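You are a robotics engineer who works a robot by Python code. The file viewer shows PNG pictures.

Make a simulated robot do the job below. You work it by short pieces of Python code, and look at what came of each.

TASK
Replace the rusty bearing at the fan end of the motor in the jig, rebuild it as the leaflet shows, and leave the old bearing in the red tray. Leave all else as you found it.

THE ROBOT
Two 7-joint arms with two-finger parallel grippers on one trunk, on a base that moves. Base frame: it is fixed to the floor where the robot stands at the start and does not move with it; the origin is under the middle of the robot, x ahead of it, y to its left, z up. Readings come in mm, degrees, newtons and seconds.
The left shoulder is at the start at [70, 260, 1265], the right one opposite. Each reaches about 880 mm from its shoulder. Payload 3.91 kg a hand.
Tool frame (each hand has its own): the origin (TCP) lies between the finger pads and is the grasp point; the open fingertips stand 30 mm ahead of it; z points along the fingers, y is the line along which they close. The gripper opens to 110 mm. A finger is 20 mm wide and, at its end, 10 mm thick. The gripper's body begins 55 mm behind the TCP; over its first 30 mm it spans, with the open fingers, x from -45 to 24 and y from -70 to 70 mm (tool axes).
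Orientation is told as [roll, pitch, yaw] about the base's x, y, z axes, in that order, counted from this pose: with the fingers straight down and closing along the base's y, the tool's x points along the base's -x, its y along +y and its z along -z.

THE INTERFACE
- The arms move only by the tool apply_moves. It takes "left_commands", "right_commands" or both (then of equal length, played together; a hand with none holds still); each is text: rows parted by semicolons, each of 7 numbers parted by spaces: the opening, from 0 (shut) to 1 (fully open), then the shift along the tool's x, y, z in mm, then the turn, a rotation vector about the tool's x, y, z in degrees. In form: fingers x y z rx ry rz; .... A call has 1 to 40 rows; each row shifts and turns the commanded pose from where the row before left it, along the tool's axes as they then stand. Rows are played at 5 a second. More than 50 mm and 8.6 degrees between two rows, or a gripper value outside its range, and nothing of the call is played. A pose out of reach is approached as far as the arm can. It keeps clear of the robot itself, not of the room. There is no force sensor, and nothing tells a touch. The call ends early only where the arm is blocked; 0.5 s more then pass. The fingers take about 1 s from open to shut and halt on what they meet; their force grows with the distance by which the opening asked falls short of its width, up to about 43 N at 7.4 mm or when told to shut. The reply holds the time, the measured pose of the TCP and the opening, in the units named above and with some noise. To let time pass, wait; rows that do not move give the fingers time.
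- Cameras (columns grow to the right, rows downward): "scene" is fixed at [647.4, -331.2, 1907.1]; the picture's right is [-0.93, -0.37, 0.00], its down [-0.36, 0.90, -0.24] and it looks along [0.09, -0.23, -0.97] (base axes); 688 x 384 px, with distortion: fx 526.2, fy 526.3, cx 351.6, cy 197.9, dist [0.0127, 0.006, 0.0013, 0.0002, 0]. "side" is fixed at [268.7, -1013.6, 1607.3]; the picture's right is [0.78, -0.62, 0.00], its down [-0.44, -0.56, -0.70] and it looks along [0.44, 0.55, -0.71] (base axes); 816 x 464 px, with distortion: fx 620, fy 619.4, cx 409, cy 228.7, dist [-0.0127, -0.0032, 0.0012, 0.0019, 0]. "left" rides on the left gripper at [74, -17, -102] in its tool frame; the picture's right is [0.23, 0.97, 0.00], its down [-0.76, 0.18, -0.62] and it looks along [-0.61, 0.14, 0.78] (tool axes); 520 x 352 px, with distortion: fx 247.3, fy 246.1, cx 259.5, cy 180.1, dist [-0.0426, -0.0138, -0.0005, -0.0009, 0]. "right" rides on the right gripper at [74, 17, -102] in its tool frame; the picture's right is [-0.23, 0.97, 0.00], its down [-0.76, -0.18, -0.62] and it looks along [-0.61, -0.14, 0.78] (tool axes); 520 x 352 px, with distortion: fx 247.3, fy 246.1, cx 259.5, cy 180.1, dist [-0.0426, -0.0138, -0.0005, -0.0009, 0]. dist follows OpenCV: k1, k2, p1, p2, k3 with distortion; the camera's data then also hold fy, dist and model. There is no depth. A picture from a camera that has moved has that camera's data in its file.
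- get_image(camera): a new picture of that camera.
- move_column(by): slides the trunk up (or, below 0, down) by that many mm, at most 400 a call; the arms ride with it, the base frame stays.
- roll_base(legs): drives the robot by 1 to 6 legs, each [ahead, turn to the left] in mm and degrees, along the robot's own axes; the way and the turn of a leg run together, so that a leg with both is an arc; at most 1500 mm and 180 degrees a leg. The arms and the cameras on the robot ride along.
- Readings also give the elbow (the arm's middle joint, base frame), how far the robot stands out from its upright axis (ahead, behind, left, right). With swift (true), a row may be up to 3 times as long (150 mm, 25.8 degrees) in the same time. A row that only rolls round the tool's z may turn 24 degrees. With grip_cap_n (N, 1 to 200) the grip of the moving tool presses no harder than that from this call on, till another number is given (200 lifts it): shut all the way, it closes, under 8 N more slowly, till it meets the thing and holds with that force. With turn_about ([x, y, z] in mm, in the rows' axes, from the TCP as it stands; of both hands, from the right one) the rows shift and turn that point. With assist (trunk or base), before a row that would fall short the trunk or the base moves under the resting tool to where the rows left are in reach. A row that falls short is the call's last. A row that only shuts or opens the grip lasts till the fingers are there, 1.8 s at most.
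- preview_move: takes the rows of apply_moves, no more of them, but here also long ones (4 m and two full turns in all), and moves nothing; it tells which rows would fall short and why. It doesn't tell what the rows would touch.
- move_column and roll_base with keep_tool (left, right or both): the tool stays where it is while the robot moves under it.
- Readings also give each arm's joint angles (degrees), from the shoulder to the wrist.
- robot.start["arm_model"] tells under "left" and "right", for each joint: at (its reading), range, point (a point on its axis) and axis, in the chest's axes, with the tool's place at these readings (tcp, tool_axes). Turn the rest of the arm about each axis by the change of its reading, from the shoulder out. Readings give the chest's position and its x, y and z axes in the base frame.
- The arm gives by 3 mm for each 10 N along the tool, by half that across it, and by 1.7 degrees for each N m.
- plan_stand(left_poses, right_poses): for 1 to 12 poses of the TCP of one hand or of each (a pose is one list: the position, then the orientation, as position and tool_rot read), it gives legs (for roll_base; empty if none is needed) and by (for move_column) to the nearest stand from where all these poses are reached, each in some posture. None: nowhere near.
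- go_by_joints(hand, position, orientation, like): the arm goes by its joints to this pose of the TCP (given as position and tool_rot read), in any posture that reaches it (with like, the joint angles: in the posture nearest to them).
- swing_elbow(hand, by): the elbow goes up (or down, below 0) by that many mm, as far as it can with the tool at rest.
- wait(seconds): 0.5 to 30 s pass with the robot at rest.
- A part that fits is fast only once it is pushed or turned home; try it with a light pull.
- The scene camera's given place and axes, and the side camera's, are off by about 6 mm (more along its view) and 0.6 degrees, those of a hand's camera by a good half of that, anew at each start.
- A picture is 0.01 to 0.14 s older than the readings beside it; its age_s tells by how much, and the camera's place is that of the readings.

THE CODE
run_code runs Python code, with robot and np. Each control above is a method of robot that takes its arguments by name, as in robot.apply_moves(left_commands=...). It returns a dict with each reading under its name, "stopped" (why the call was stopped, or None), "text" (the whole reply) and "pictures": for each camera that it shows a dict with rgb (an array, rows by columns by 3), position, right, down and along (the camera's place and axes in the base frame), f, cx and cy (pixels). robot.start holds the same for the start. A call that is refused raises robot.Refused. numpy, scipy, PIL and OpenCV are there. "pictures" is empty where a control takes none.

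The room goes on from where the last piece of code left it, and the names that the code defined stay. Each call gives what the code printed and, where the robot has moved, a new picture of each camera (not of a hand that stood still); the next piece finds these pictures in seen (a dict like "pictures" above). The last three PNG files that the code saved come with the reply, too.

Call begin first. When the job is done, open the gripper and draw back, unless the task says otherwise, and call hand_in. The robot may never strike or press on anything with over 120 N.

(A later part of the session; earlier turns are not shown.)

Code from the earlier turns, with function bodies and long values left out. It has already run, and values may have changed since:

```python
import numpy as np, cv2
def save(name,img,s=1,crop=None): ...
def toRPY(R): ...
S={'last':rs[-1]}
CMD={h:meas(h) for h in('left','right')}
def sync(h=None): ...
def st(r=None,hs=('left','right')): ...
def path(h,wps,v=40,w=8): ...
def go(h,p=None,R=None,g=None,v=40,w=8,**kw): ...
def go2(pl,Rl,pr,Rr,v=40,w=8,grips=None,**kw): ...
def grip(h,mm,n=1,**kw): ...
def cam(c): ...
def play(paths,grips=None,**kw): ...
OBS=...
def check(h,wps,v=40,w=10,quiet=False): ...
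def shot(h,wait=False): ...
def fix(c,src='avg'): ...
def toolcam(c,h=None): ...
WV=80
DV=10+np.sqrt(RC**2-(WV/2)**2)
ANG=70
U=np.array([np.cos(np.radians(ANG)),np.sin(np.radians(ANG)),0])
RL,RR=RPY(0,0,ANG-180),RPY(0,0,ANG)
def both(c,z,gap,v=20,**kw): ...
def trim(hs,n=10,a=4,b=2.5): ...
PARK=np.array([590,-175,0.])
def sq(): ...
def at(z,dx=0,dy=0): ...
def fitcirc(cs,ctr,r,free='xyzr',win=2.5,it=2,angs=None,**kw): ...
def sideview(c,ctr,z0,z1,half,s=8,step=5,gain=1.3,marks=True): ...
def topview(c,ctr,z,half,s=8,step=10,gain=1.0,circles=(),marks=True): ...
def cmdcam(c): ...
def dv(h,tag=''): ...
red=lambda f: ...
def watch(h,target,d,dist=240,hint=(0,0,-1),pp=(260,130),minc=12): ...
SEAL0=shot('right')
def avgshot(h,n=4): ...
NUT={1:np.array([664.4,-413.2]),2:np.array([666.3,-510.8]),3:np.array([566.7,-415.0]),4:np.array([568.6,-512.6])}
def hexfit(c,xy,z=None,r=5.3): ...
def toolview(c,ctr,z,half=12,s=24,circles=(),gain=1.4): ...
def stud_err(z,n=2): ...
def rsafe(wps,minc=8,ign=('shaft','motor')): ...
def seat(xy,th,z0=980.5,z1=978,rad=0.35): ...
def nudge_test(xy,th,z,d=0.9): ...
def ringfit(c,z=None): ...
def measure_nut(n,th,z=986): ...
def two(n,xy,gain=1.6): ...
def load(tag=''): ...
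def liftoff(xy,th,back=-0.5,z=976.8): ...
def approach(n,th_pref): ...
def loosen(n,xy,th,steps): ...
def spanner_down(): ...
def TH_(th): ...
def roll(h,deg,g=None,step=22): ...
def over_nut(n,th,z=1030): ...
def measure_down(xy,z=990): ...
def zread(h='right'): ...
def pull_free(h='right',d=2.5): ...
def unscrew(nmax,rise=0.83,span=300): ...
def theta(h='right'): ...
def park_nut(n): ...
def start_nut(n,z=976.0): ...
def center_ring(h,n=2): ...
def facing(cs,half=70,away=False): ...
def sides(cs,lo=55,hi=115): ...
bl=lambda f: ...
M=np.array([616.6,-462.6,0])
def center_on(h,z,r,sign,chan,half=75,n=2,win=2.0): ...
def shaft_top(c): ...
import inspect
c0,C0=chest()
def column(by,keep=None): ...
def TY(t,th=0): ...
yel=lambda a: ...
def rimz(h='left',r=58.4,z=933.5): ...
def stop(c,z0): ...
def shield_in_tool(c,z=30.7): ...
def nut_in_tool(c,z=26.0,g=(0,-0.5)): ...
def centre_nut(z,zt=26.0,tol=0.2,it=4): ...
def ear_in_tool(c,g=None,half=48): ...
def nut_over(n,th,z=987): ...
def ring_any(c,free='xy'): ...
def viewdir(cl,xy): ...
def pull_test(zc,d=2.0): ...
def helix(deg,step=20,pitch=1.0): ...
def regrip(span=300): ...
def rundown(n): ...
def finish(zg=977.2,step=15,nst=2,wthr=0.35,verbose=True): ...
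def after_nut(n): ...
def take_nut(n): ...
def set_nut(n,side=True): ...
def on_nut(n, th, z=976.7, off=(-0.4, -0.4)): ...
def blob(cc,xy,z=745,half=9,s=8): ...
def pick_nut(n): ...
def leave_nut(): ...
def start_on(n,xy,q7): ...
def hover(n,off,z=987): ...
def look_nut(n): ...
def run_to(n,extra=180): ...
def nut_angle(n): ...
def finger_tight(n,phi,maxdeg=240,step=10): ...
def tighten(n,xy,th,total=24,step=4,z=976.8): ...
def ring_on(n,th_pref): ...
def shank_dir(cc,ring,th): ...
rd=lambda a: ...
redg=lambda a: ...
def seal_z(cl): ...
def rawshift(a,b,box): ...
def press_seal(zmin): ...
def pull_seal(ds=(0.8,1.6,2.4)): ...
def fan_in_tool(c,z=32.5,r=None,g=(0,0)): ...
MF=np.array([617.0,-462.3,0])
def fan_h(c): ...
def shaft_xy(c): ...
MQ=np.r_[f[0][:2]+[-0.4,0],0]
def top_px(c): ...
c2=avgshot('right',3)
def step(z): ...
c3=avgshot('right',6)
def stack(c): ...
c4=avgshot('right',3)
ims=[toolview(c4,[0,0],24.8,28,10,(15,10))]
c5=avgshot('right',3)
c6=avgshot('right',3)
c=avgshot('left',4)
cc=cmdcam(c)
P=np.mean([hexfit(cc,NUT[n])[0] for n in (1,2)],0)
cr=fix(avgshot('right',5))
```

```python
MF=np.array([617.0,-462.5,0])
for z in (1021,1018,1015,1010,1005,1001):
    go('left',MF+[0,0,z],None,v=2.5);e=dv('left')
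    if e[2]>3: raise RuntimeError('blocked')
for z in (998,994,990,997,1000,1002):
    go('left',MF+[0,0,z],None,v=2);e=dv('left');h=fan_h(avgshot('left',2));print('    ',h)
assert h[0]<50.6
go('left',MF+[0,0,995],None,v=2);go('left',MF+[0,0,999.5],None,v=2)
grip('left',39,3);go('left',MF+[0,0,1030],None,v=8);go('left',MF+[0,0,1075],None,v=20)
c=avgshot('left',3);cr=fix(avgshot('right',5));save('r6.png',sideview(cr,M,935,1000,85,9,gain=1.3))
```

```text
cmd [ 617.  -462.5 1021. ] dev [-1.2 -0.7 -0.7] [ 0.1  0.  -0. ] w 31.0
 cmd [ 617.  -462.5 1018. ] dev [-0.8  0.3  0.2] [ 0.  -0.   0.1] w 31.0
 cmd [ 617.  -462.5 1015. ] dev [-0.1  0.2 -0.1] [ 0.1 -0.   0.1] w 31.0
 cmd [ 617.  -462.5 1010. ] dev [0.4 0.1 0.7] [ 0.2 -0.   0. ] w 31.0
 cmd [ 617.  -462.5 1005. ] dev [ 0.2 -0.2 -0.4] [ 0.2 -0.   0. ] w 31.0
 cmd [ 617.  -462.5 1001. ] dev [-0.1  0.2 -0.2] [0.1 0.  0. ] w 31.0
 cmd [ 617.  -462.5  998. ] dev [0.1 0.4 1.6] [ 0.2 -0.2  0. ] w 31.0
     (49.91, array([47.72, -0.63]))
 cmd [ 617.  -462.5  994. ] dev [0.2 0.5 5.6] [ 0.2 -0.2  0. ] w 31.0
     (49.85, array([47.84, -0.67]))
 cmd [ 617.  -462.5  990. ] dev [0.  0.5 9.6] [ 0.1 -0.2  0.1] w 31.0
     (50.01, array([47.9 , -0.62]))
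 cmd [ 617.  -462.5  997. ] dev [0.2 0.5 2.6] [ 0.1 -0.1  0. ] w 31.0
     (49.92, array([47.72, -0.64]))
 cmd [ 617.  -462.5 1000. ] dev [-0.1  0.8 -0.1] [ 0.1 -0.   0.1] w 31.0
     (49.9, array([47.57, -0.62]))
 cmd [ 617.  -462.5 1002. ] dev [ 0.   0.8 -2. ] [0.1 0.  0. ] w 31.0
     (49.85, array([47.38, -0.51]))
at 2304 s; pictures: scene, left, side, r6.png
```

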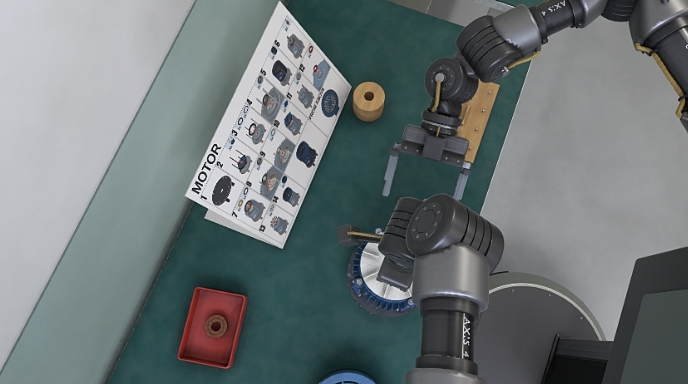

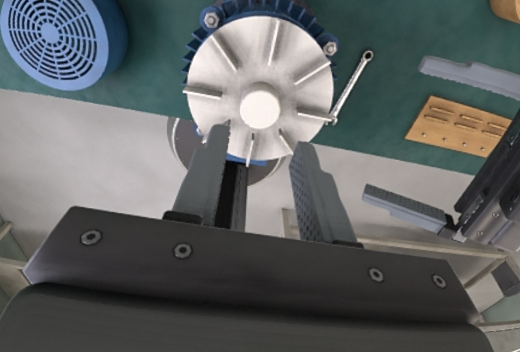

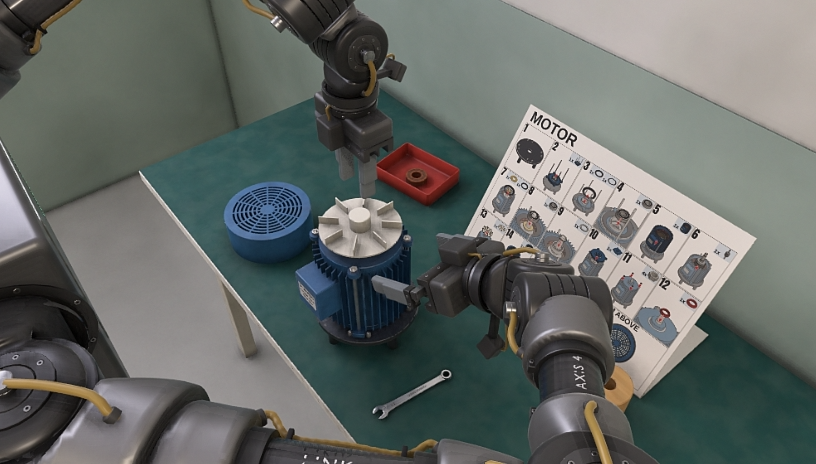

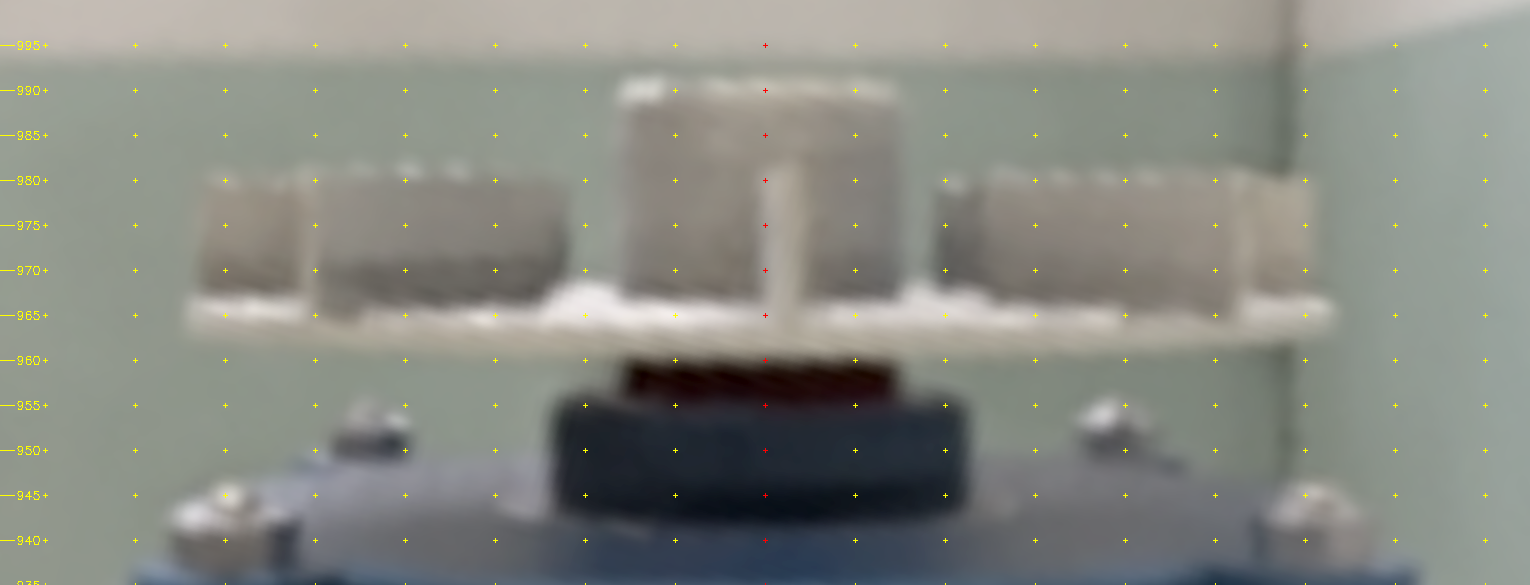

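```python
print(ANG,U,DV,WV,PARK,toRPY(RL),toRPY(RR));print(RL.round(3),RR.round(3))
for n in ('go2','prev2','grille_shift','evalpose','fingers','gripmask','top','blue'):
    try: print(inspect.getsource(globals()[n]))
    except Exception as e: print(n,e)
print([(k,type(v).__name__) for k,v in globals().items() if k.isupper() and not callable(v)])
```

```text
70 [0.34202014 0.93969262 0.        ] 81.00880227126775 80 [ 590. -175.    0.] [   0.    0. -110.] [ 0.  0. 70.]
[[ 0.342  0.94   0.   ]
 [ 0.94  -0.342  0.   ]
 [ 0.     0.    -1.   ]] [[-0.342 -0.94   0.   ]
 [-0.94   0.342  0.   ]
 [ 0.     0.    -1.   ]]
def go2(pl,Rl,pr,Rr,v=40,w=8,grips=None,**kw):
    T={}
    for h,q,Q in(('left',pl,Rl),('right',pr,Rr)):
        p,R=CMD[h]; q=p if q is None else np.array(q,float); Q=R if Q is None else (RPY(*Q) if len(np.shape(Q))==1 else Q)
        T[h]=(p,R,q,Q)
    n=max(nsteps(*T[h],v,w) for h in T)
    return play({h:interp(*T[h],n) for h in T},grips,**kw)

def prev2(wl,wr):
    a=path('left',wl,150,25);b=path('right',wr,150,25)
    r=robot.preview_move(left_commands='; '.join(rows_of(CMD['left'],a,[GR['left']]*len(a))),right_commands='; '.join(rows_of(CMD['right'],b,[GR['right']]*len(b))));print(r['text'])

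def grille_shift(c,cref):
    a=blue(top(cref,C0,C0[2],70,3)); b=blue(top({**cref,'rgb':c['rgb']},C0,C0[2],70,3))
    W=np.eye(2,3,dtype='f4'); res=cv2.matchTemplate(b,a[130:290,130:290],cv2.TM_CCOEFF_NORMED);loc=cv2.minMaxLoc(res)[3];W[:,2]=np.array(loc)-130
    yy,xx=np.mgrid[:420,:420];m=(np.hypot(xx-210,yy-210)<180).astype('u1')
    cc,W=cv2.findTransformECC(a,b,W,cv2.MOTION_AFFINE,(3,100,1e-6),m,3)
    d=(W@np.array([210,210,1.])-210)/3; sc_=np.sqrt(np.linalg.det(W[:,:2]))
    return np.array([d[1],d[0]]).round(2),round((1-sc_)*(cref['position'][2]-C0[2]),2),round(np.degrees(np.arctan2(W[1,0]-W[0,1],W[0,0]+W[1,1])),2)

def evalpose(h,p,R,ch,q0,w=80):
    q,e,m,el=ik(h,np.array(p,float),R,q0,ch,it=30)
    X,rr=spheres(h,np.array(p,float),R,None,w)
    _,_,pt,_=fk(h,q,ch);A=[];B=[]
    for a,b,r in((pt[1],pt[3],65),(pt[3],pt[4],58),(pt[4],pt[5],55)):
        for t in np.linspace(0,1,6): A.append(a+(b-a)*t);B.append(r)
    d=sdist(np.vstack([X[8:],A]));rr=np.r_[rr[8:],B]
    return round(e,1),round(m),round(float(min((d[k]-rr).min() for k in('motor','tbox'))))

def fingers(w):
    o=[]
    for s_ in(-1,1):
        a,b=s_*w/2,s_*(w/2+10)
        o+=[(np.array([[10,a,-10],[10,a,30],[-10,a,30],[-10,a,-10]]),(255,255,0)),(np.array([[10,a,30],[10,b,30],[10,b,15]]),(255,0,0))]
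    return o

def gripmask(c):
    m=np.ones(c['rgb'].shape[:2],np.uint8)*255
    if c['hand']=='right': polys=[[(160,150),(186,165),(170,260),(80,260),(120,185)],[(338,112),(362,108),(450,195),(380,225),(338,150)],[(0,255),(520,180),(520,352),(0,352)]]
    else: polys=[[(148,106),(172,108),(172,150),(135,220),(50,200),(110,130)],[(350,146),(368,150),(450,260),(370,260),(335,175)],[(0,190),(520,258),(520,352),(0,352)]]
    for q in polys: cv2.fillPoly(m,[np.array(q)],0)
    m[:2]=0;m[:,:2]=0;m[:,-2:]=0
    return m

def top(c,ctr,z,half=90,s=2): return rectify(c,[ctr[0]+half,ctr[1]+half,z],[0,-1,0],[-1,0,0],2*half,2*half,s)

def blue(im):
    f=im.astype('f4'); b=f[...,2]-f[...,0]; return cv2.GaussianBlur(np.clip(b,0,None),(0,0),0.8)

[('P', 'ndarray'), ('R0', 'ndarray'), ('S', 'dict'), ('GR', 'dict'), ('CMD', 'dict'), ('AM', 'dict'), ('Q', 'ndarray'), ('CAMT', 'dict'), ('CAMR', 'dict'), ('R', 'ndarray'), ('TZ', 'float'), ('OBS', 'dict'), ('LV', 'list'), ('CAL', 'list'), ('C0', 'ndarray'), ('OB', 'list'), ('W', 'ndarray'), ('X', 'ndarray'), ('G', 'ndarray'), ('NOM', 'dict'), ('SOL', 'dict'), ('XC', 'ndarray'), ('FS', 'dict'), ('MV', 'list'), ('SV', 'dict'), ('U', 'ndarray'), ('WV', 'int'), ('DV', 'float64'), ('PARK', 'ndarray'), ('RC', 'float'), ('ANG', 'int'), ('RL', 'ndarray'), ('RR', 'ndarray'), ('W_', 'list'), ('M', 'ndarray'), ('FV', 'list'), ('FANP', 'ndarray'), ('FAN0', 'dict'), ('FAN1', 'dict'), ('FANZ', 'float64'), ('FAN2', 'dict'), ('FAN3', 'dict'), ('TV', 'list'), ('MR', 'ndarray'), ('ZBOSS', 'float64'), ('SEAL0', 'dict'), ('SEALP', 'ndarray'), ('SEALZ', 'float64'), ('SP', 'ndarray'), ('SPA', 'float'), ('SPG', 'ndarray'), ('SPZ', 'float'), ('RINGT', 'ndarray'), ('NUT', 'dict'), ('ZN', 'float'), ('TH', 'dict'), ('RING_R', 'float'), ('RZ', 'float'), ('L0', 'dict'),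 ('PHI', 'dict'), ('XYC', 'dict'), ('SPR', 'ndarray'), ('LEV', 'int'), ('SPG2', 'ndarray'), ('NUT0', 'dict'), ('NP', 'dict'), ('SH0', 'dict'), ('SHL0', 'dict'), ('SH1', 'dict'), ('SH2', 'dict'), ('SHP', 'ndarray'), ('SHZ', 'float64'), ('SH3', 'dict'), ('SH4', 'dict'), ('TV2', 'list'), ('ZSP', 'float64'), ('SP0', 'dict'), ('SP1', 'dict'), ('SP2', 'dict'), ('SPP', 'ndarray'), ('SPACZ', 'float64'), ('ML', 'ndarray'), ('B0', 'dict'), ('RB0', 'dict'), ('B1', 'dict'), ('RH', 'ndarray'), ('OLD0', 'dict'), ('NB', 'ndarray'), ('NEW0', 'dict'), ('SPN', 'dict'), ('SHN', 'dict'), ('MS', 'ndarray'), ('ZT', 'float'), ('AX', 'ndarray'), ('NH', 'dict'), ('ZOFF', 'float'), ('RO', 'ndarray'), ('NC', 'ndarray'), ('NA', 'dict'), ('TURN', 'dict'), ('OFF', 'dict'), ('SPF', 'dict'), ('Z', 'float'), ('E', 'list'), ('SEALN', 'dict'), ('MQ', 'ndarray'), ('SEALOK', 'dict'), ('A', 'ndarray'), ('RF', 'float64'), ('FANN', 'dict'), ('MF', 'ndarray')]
at 2304 s; pictures: none, as the robot has not moved
```

```python
OBS.pop('fan',None);OBS['shaft']=('cyl',616.6,-462.6,64,992)
wr=[(CMD['right'][0]+[0,-40,60],None),(np.array([540,-620,1100.]),RR)]
check('right',wr);rsafe(wr,ign=());play({'right':path('right',wr,v=30)},{'right':WV/110})
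wl=[(np.array([617,-440,1100.]),None),(np.array([570,-280,1100.]),RL)]
check('left',wl);play({'left':path('left',wl,v=30)},{'left':WV/110})
column(51)
print(S['last']['text'])
```

```text
right end [ 540. -620. 1100.] [ 0.  0. 70.] ikerr 0.0 margin 15 q [ 129.   28. -110.  126.  -69.   27.  117.] {'motor': 83, 'tbox': 144, 'block': 223, 'tray': 395, 'cowl': 400, 'shaft': 78, 'board': 218, 'table': 236, 'leaf': 277}
left end [ 570. -280. 1100.] [   0.    0. -110.] ikerr 0.0 margin 17 q [ 128.   23. -112.  118.  -67.   28.   74.] {'motor': 113, 'tbox': 161, 'block': 445, 'tray': 376, 'cowl': 266, 'shaft': 76, 'board': 437, 'table': 329, 'leaf': 336}
left [569.7, -279.2, 1150.1] [-0.2, -0.1, -110.0] w 79.6 err [0. 0. 0.] [0. 0. 0.] q [128.1, 22.9, -112.0, 118.4, -67.8, 27.9, 74.2]
right [540.3, -620.0, 1151.8] [-0.2, 0.2, 70.1] w 79.7 err [0. 0. 0.] [0. 0. 0.] q [127.1, 27.8, -107.1, 126.3, -71.4, 26.8, 117.9]
[121.8, -439.4, 1260.7]
time_s: 2310.7
left_position: [569.7, -279.2, 1150.1]
left_tool_rot: [-0.2, -0.1, -110.0]
left_width: 79.6
left_joint angles: [128.1, 22.9, -112.0, 118.4, -67.8, 27.9, 74.2]
left_elbow: [486.7, -58.7, 1472.7]
right_position: [540.3, -620.0, 1151.8]
right_tool_rot: [-0.2, 0.2, 70.1]
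right_width: 79.7
right_joint angles: [127.1, 27.8, -107.1, 126.3, -71.4, 26.8, 117.9]
right_elbow: [474.5, -848.1, 1462.2]
trunk travel left (down, up): [-771.0, 169.0]
robot x, y, heading: [119.2, -439.0, 0.0]
stands out: [510.0, 284.0, 452.0, 481.0]
chest position: [121.8, -439.4, 1260.7]
chest axes: [[1.0, -0.001, -0.0007], [0.001, 1.0, 0.0001], [0.0007, -0.0001, 1.0]]
at 2311 s; pictures: scene, right, left, side
```

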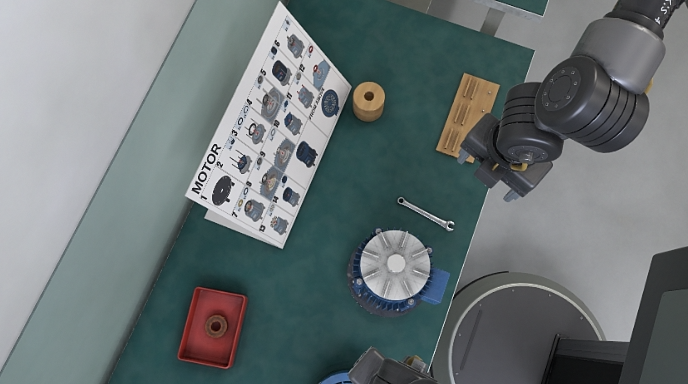

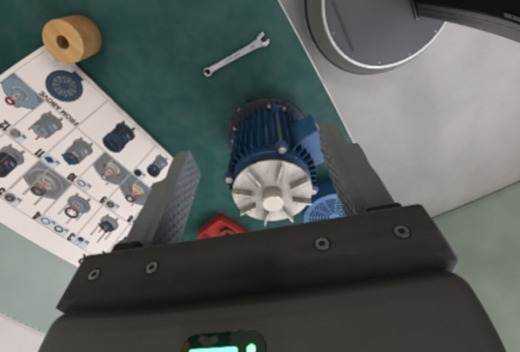

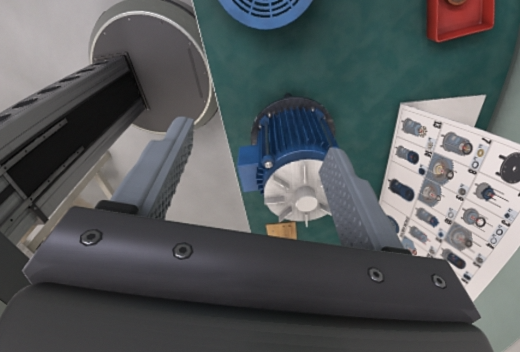

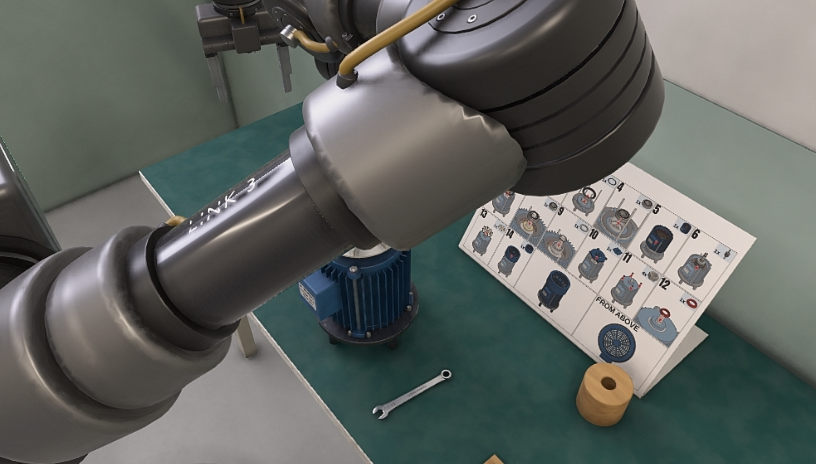

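```python
r=robot.roll_base(legs=[[0,83],[104,0],[0,-83]]);S['last']=r;print(r['stopped'],r['text'][-420:]);sync()
go2(CMD['left'][0],RL,CMD['right'][0],RR,v=20)
trim(['left','right'],n=12);st()
```

```text
None 1151.7]
right_tool_rot: [-0.2, 0.2, 70.0]
right_width: 79.7
right_joint angles: [127.0, 27.8, -106.9, 126.2, -71.6, 26.8, 117.7]
right_elbow: [487.1, -747.8, 1463.2]
trunk travel left (down, up): [-770.0, 170.0]
robot x, y, heading: [131.7, -334.9, -0.2]
stands out: [510.0, 284.0, 454.0, 480.0]
chest position: [135.9, -334.7, 1259.3]
chest axes: [[1.0, -0.0034, -0.0002], [0.0034, 1.0, -0.0006], [0.0002, 0.0005, 1.0]]
trim left [-0.34 -0.7   0.33 -0.01 -0.    0.07] sd [0.57 0.72 0.44 0.15 0.09 0.14]
trim right [-1.15 -1.19 -0.07  0.14  0.01 -0.09] sd [0.52 0.74 0.55 0.14 0.12 0.13]
left [583.5, -179.7, 1151.8] [0.1, 0.1, -109.9] w 79.6 err [-0.4 -1.2  0.7] [ 0.1 -0.1  0.1] q [127.7, 23.0, -111.5, 118.6, -68.3, 27.4, 74.5]
right [554.0, -516.8, 1152.2] [0.0, -0.1, 69.9] w 79.7 err [-0.4  1.   0.5] [ 0.1 -0.  -0.1] q [127.5, 27.8, -107.8, 126.2, -70.6, 26.8, 117.8]
at 2333 s; pictures: scene, right, left, side
```

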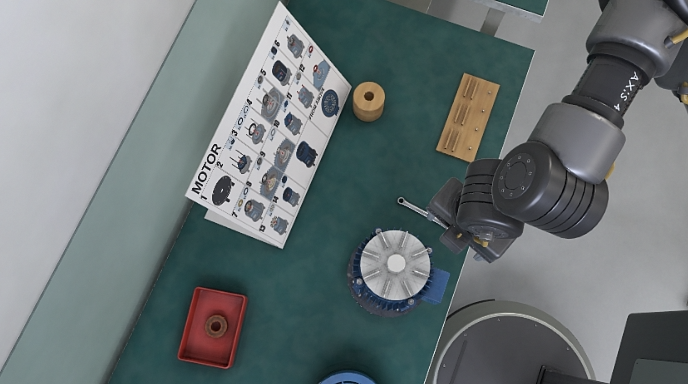

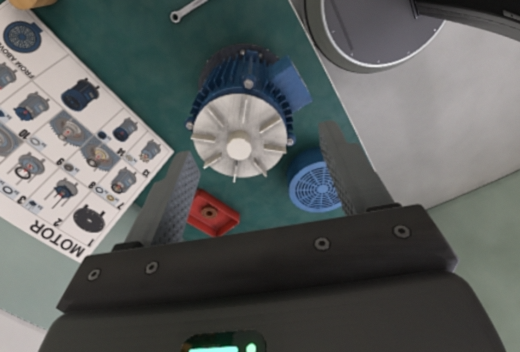

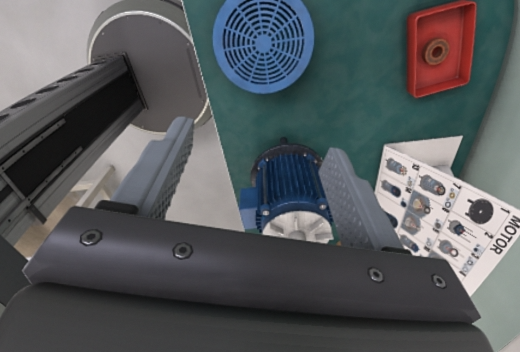

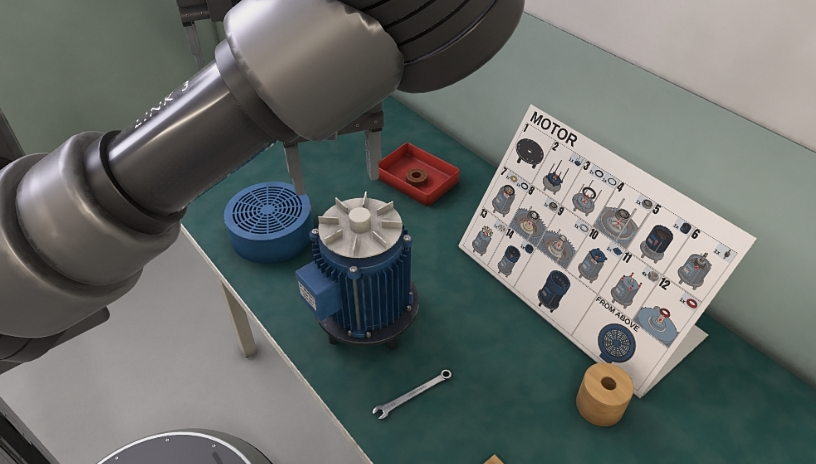

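```python
def bw(c,z,gap,s_): return np.r_[np.array(c,float)[:2],z]+s_*U*(DV+gap)
for h,s_,R_ in (('left',1,RL),('right',-1,RR)):
    em,mm,mn=check(h,[(bw(PARK,1068,14,s_),R_),(bw(PARK,783,14,s_),R_)])
    assert em<2 and min(mn['motor'],mn['tbox'],mn['shaft'])>10
both(PARK,1068,14,v=30);both(PARK,860,14,v=25)
def cowl_fit(c,ctr,z,frame=cmdcam):
    cc=frame(c);d=np.array(cc['position'][:2])-ctr[:2];a=np.degrees(np.arctan2(d[1],d[0]))
    return fitcirc(cc,np.r_[ctr[:2],z],81.5,'xy',sign=-1,win=3,angs=[a+np.r_[-20:21:2,45:100:2,-100:-44:2]],it=3)
cs={h:avgshot(h,3) for h in ('left','right')}
for h,c in cs.items(): print(h,cowl_fit(c,PARK,803.2),cowl_fit(c,PARK,803.2,fix))
save('s1.png',np.hstack([topview(cmdcam(c),PARK,803.2,100,4,circles=(81.5,)) for c in cs.values()]))
```

```text
left end [622. -86. 783.] [   0.    0. -110.] ikerr 0.0 margin 14 q [  73.   32. -107.   91.  -64.  -15.   38.] {'motor': 238, 'tbox': 293, 'block': 653, 'tray': 197, 'cowl': 14, 'shaft': 246, 'board': 640, 'table': 12, 'leaf': 357}
right end [ 558. -264.  783.] [ 0.  0. 70.] ikerr 0.0 margin 10 q [  71.  -13. -109.   71.  -70.  -13.  105.] {'motor': 52, 'tbox': 48, 'block': 444, 'tray': 209, 'cowl': 14, 'shaft': 50, 'board': 411, 'table': 12, 'leaf': 265}
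left (array([ 590.34, -174.53,  803.2 ,   81.5 ]), 0.19, 54) (array([ 592.09, -173.99,  803.2 ,   81.5 ]), 0.2, 55)
right (array([ 590.89, -174.76,  803.2 ,   81.5 ]), 0.2, 51) (array([ 592.14, -175.35,  803.2 ,   81.5 ]), 0.19, 51)
at 2340 s; pictures: scene, right, left, side, s1.png
```

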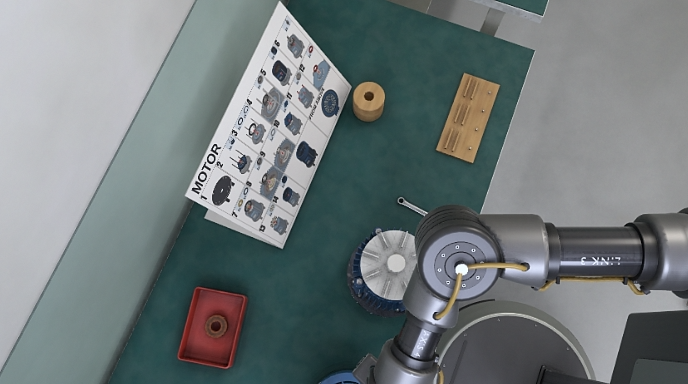

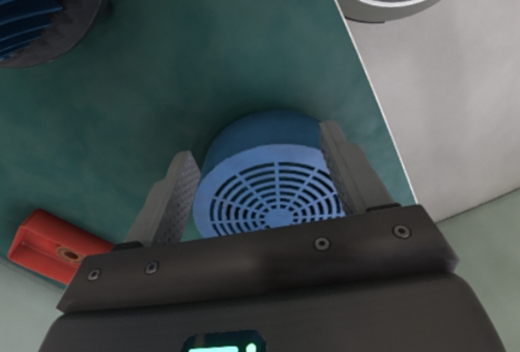

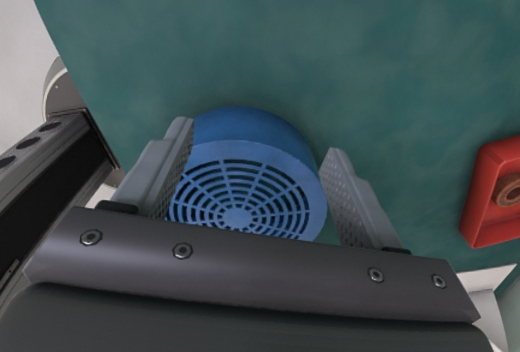

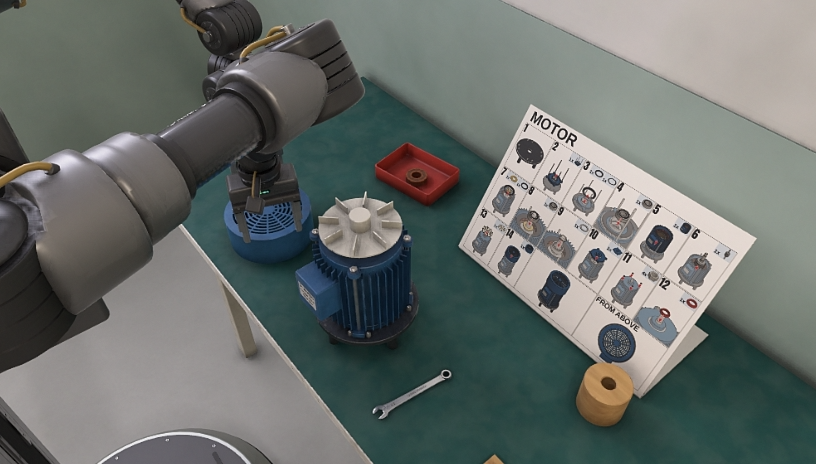

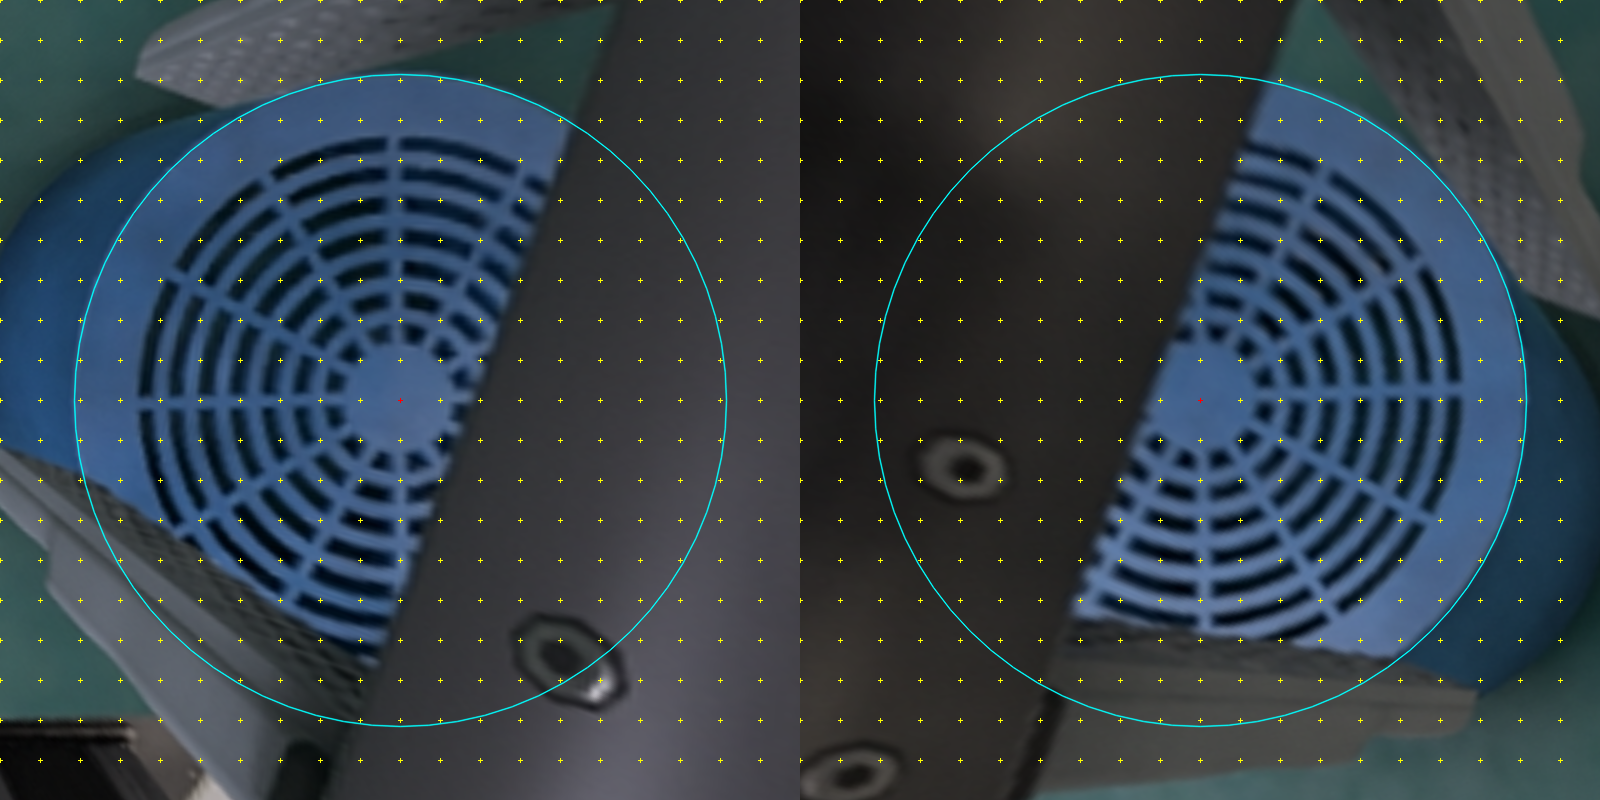

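```python
print(U,DV,WV,PARK,M,C0)
print(RL,RR)
st()
```

```text
[0.34202014 0.93969262 0.        ] 81.00880227126775 80 [ 590. -175.    0.] [ 616.6 -462.6    0. ] [[ 1.e+00  1.e-03  2.e-04]
 [-1.e-03  1.e+00 -1.e-04]
 [-2.e-04  1.e-04  1.e+00]]
[[ 0.34202014  0.93969262  0.        ]
 [ 0.93969262 -0.34202014  0.        ]
 [ 0.          0.         -1.        ]] [[-0.34202014 -0.93969262  0.        ]
 [-0.93969262  0.34202014  0.        ]
 [ 0.          0.         -1.        ]]
left [622.8, -85.4, 860.3] [0.1, 0.1, -109.9] w 79.6 err [0.3 0.3 0.3] [ 0.1 -0.1  0.1] q [92.9, 30.1, -125.9, 102.8, -55.6, -4.9, 50.6]
right [558.9, -264.1, 860.5] [0.0, 0.0, 69.9] w 79.7 err [1.4 0.2 0.5] [-0.   0.  -0.1] q [89.6, -16.0, -120.6, 85.1, -59.5, 2.1, 121.7]
at 2340 s; pictures: none, as the robot has not moved
```

```python
from PIL import Image
cs=cam('scene');cd=cam('side');cl=shot('left',True);cr=shot('right')
Image.fromarray(cv2.resize(cd['rgb'],None,fx=1.6,fy=1.6,interpolation=cv2.INTER_CUBIC)).save('k1_side.png')
Image.fromarray(cv2.resize(cs['rgb'],None,fx=1.8,fy=1.8,interpolation=cv2.INTER_CUBIC)).save('k1_scene.png')
Image.fromarray(np.hstack([cl['rgb'],cr['rgb']])).save('k1_hands.png')
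```

```text
at 2341 s; pictures: scene, side, k1_side.png, k1_scene.png, k1_hands.png
```

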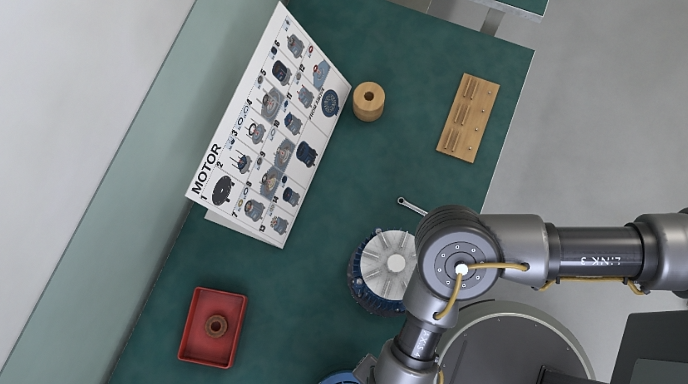

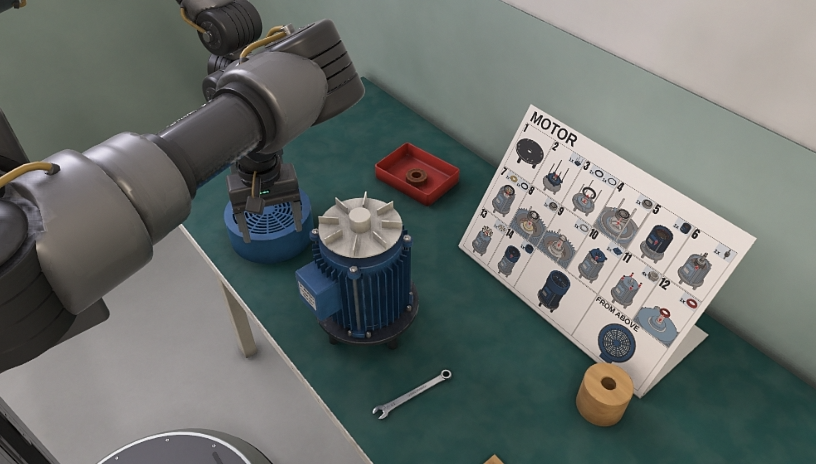

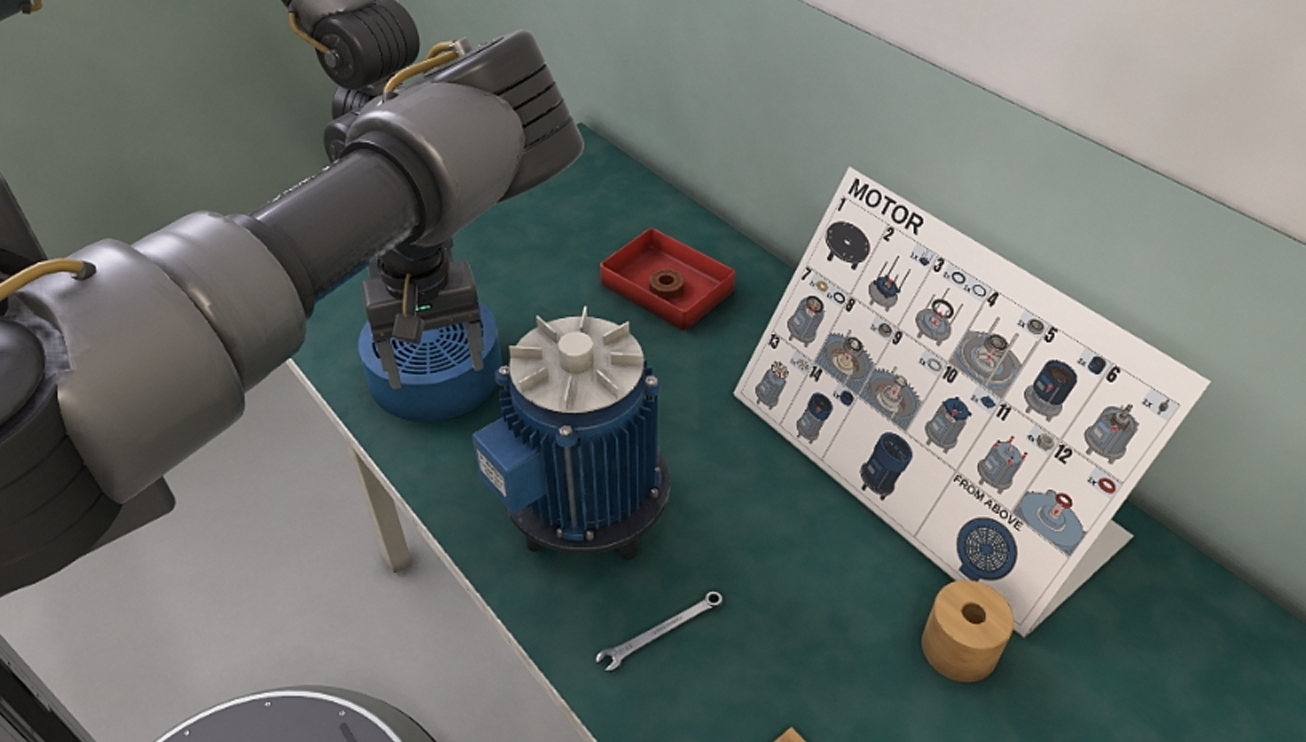

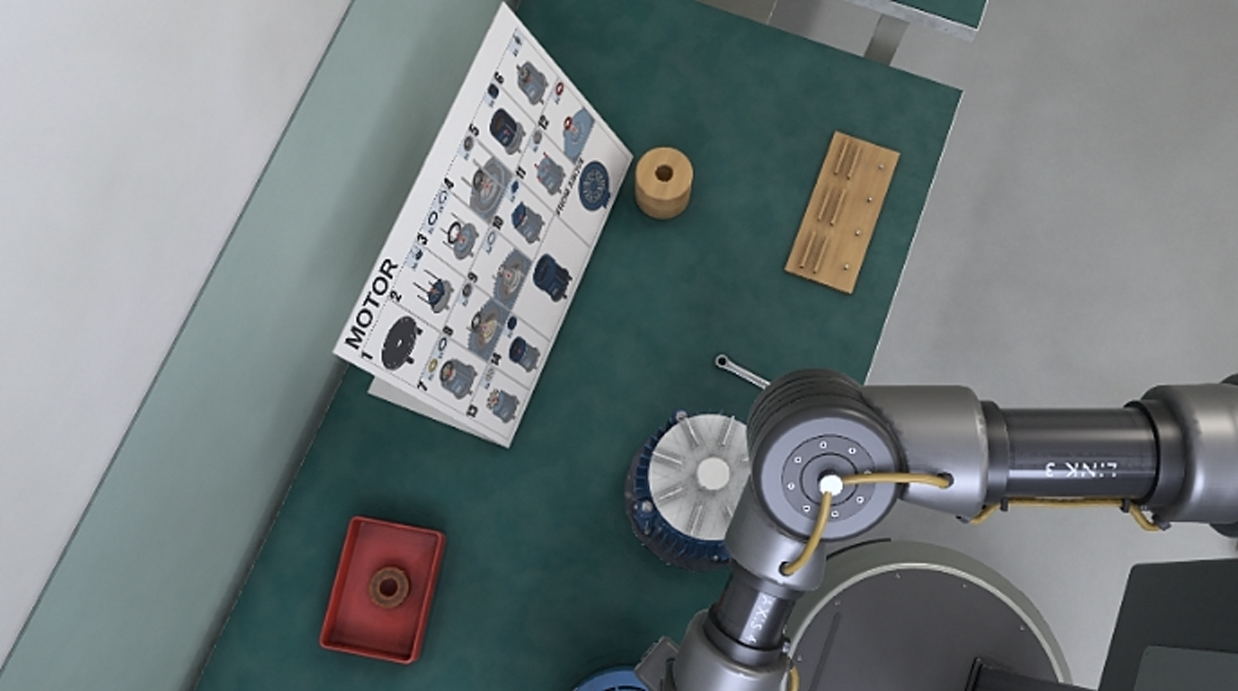

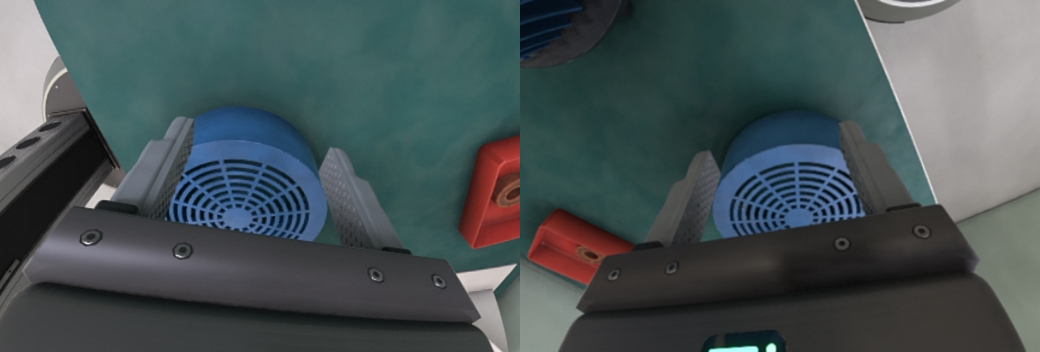

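```python
for n_ in ['L0.png','L1.png','L2.png','L3.png']:
    print(n_, Image.open(n_).size)
Image.open('L1.png').save('kk_L1.png');Image.open('L2.png').save('kk_L2.png');Image.open('L3.png').save('kk_L3.png')
```

```text
L0.png (760, 1100)
L1.png (760, 1100)
L2.png (760, 1100)
L3.png (760, 1100)
at 2341 s; pictures: kk_L1.png, kk_L2.png, kk_L3.png
```

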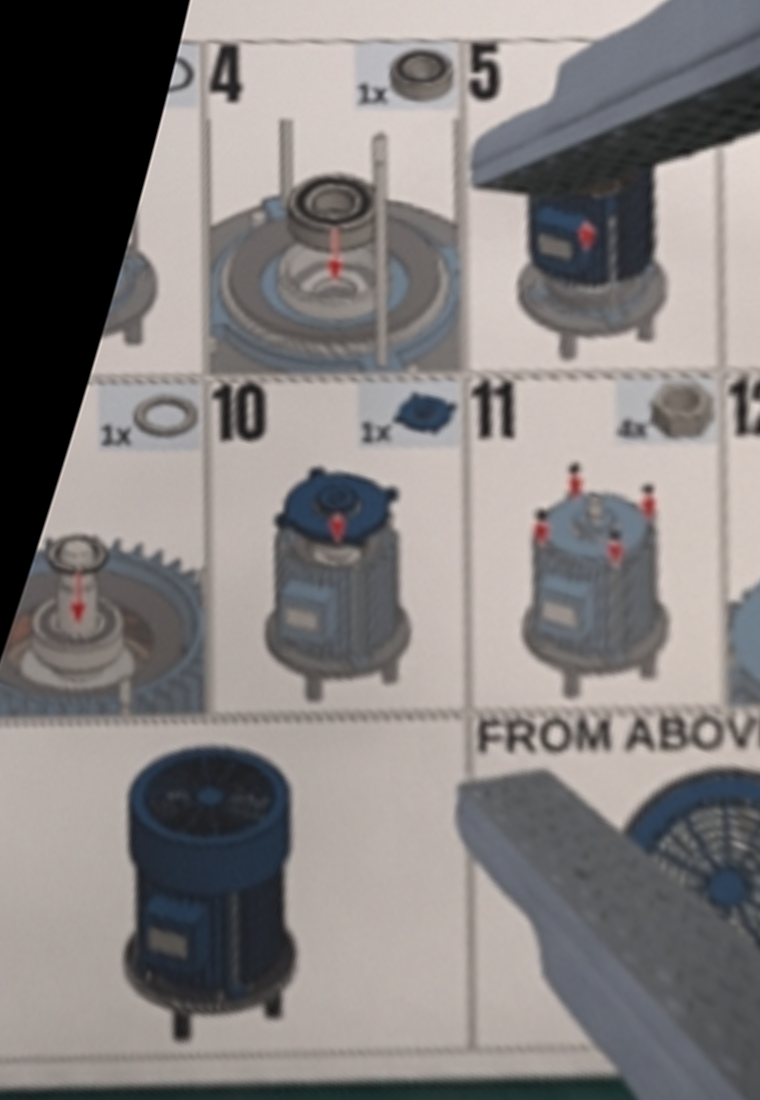

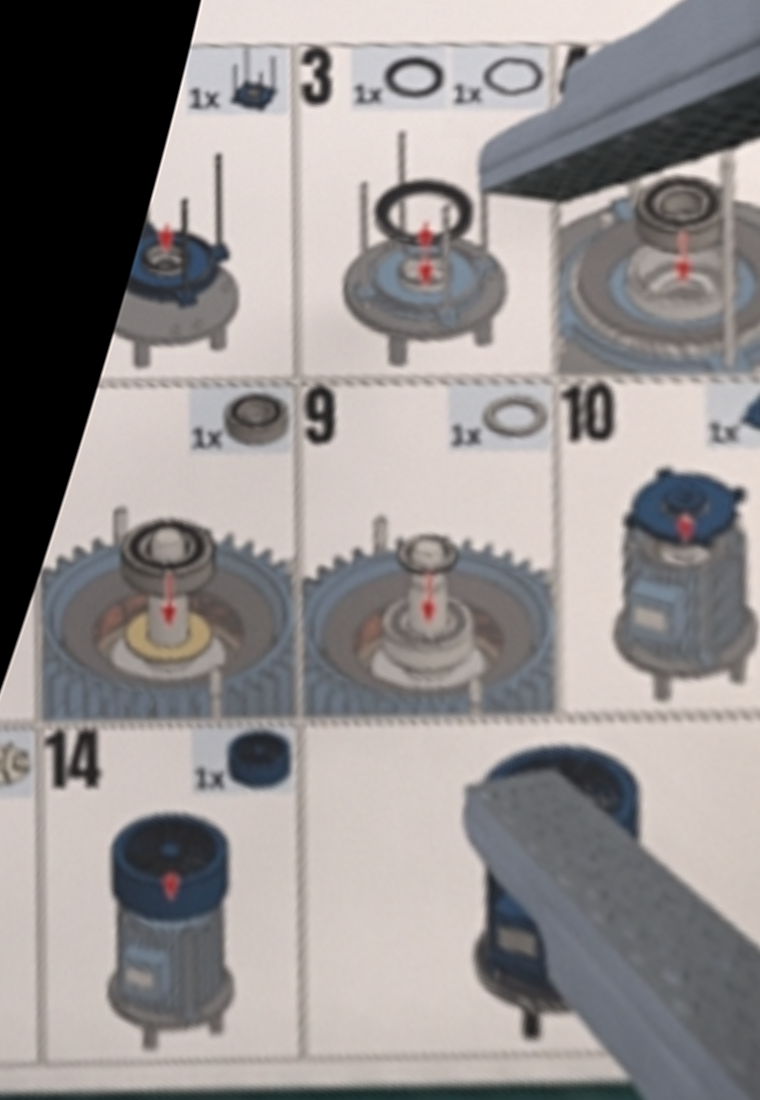

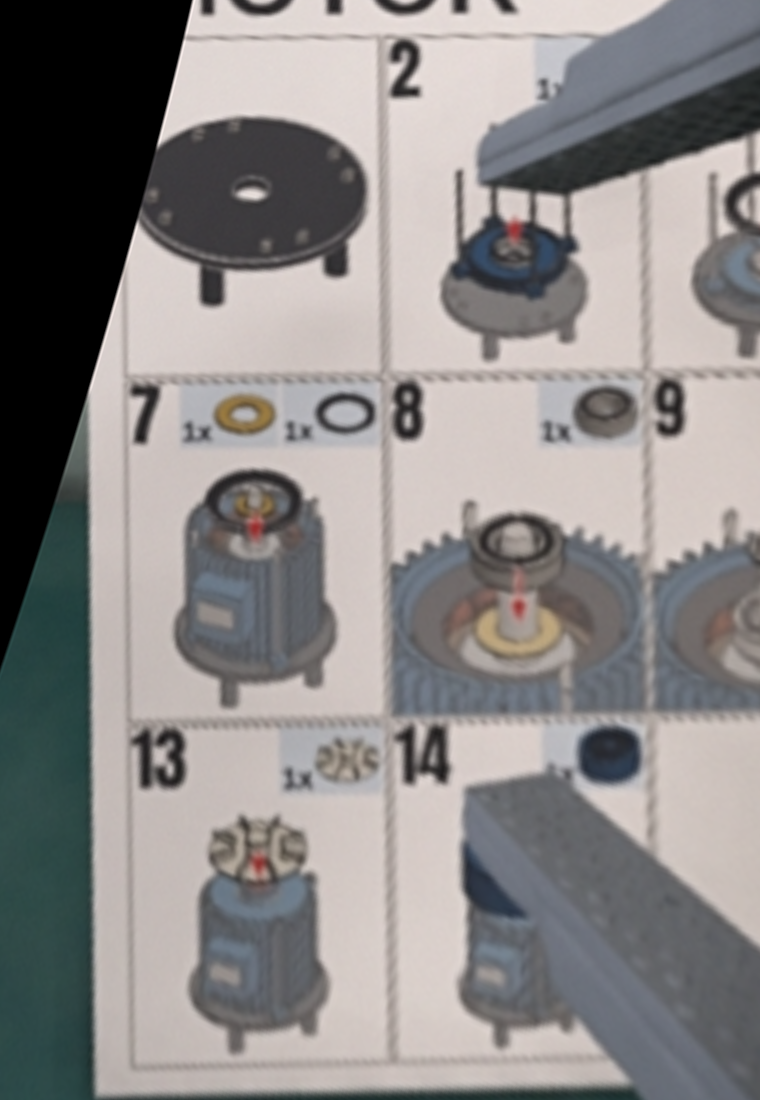

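```python
cP=np.array([590.6,-174.7])
both(cP,820,14,v=30);both(cP,783,14,v=20);sq()
for c_ in (shot('left',True),shot('right')):
    print(c_['hand'],cowl_fit(c_,cP,803))
for g in (5,2,0,-2,-3.5,-5):
    both(cP,783,g,v=6);print(g,end=' ');sq()
cl=shot('left',True);cr=shot('right')
Image.fromarray(np.hstack([cl['rgb'],cr['rgb']])).save('k2_hands.png')
```

```text
left out 0.7 side -0.5 z -0.4 rot [ 0.  -0.1  0.1] w 79.6 | right out -0.5 side 0.9 z 0.5 rot [ 0. -0. -0.] w 79.7
left (array([ 589.13, -176.18,  803.  ,   81.5 ]), 0.26, 20)
right (array([ 589.97, -174.11,  803.  ,   81.5 ]), 0.27, 22)
5 left out 0.8 side -0.0 z -0.3 rot [-0.  -0.1  0. ] w 79.6 | right out 0.5 side 0.6 z -0.1 rot [ 0.   0.  -0.1] w 79.7
2 left out 0.7 side -0.6 z -0.7 rot [ 0.  -0.2  0.1] w 79.6 | right out -0.1 side 0.5 z -0.1 rot [ 0.1 -0.  -0.1] w 79.7
0 left out 1.4 side 0.1 z 0.4 rot [ 0.  -0.1  0. ] w 79.6 | right out 0.2 side 0.8 z -1.3 rot [ 0.1 -0.  -0.2] w 79.7
-2 left out 2.4 side -0.0 z 0.2 rot [ 0.1 -0.2  0.1] w 79.7 | right out 2.0 side -0.4 z -0.1 rot [-0.   0.1 -0. ] w 79.8
-3.5 left out 3.9 side 0.0 z 0.2 rot [ 0.1 -0.2  0.1] w 79.9 | right out 3.5 side -0.5 z -0.1 rot [-0.1  0.1 -0. ] w 80.3
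-5 left out 5.1 side 0.0 z 0.0 rot [ 0.2 -0.2  0.2] w 79.9 | right out 4.8 side -0.6 z -0.1 rot [-0.1  0.1  0. ] w 80.3
at 2347 s; pictures: scene, right, left, side, k2_hands.png
```

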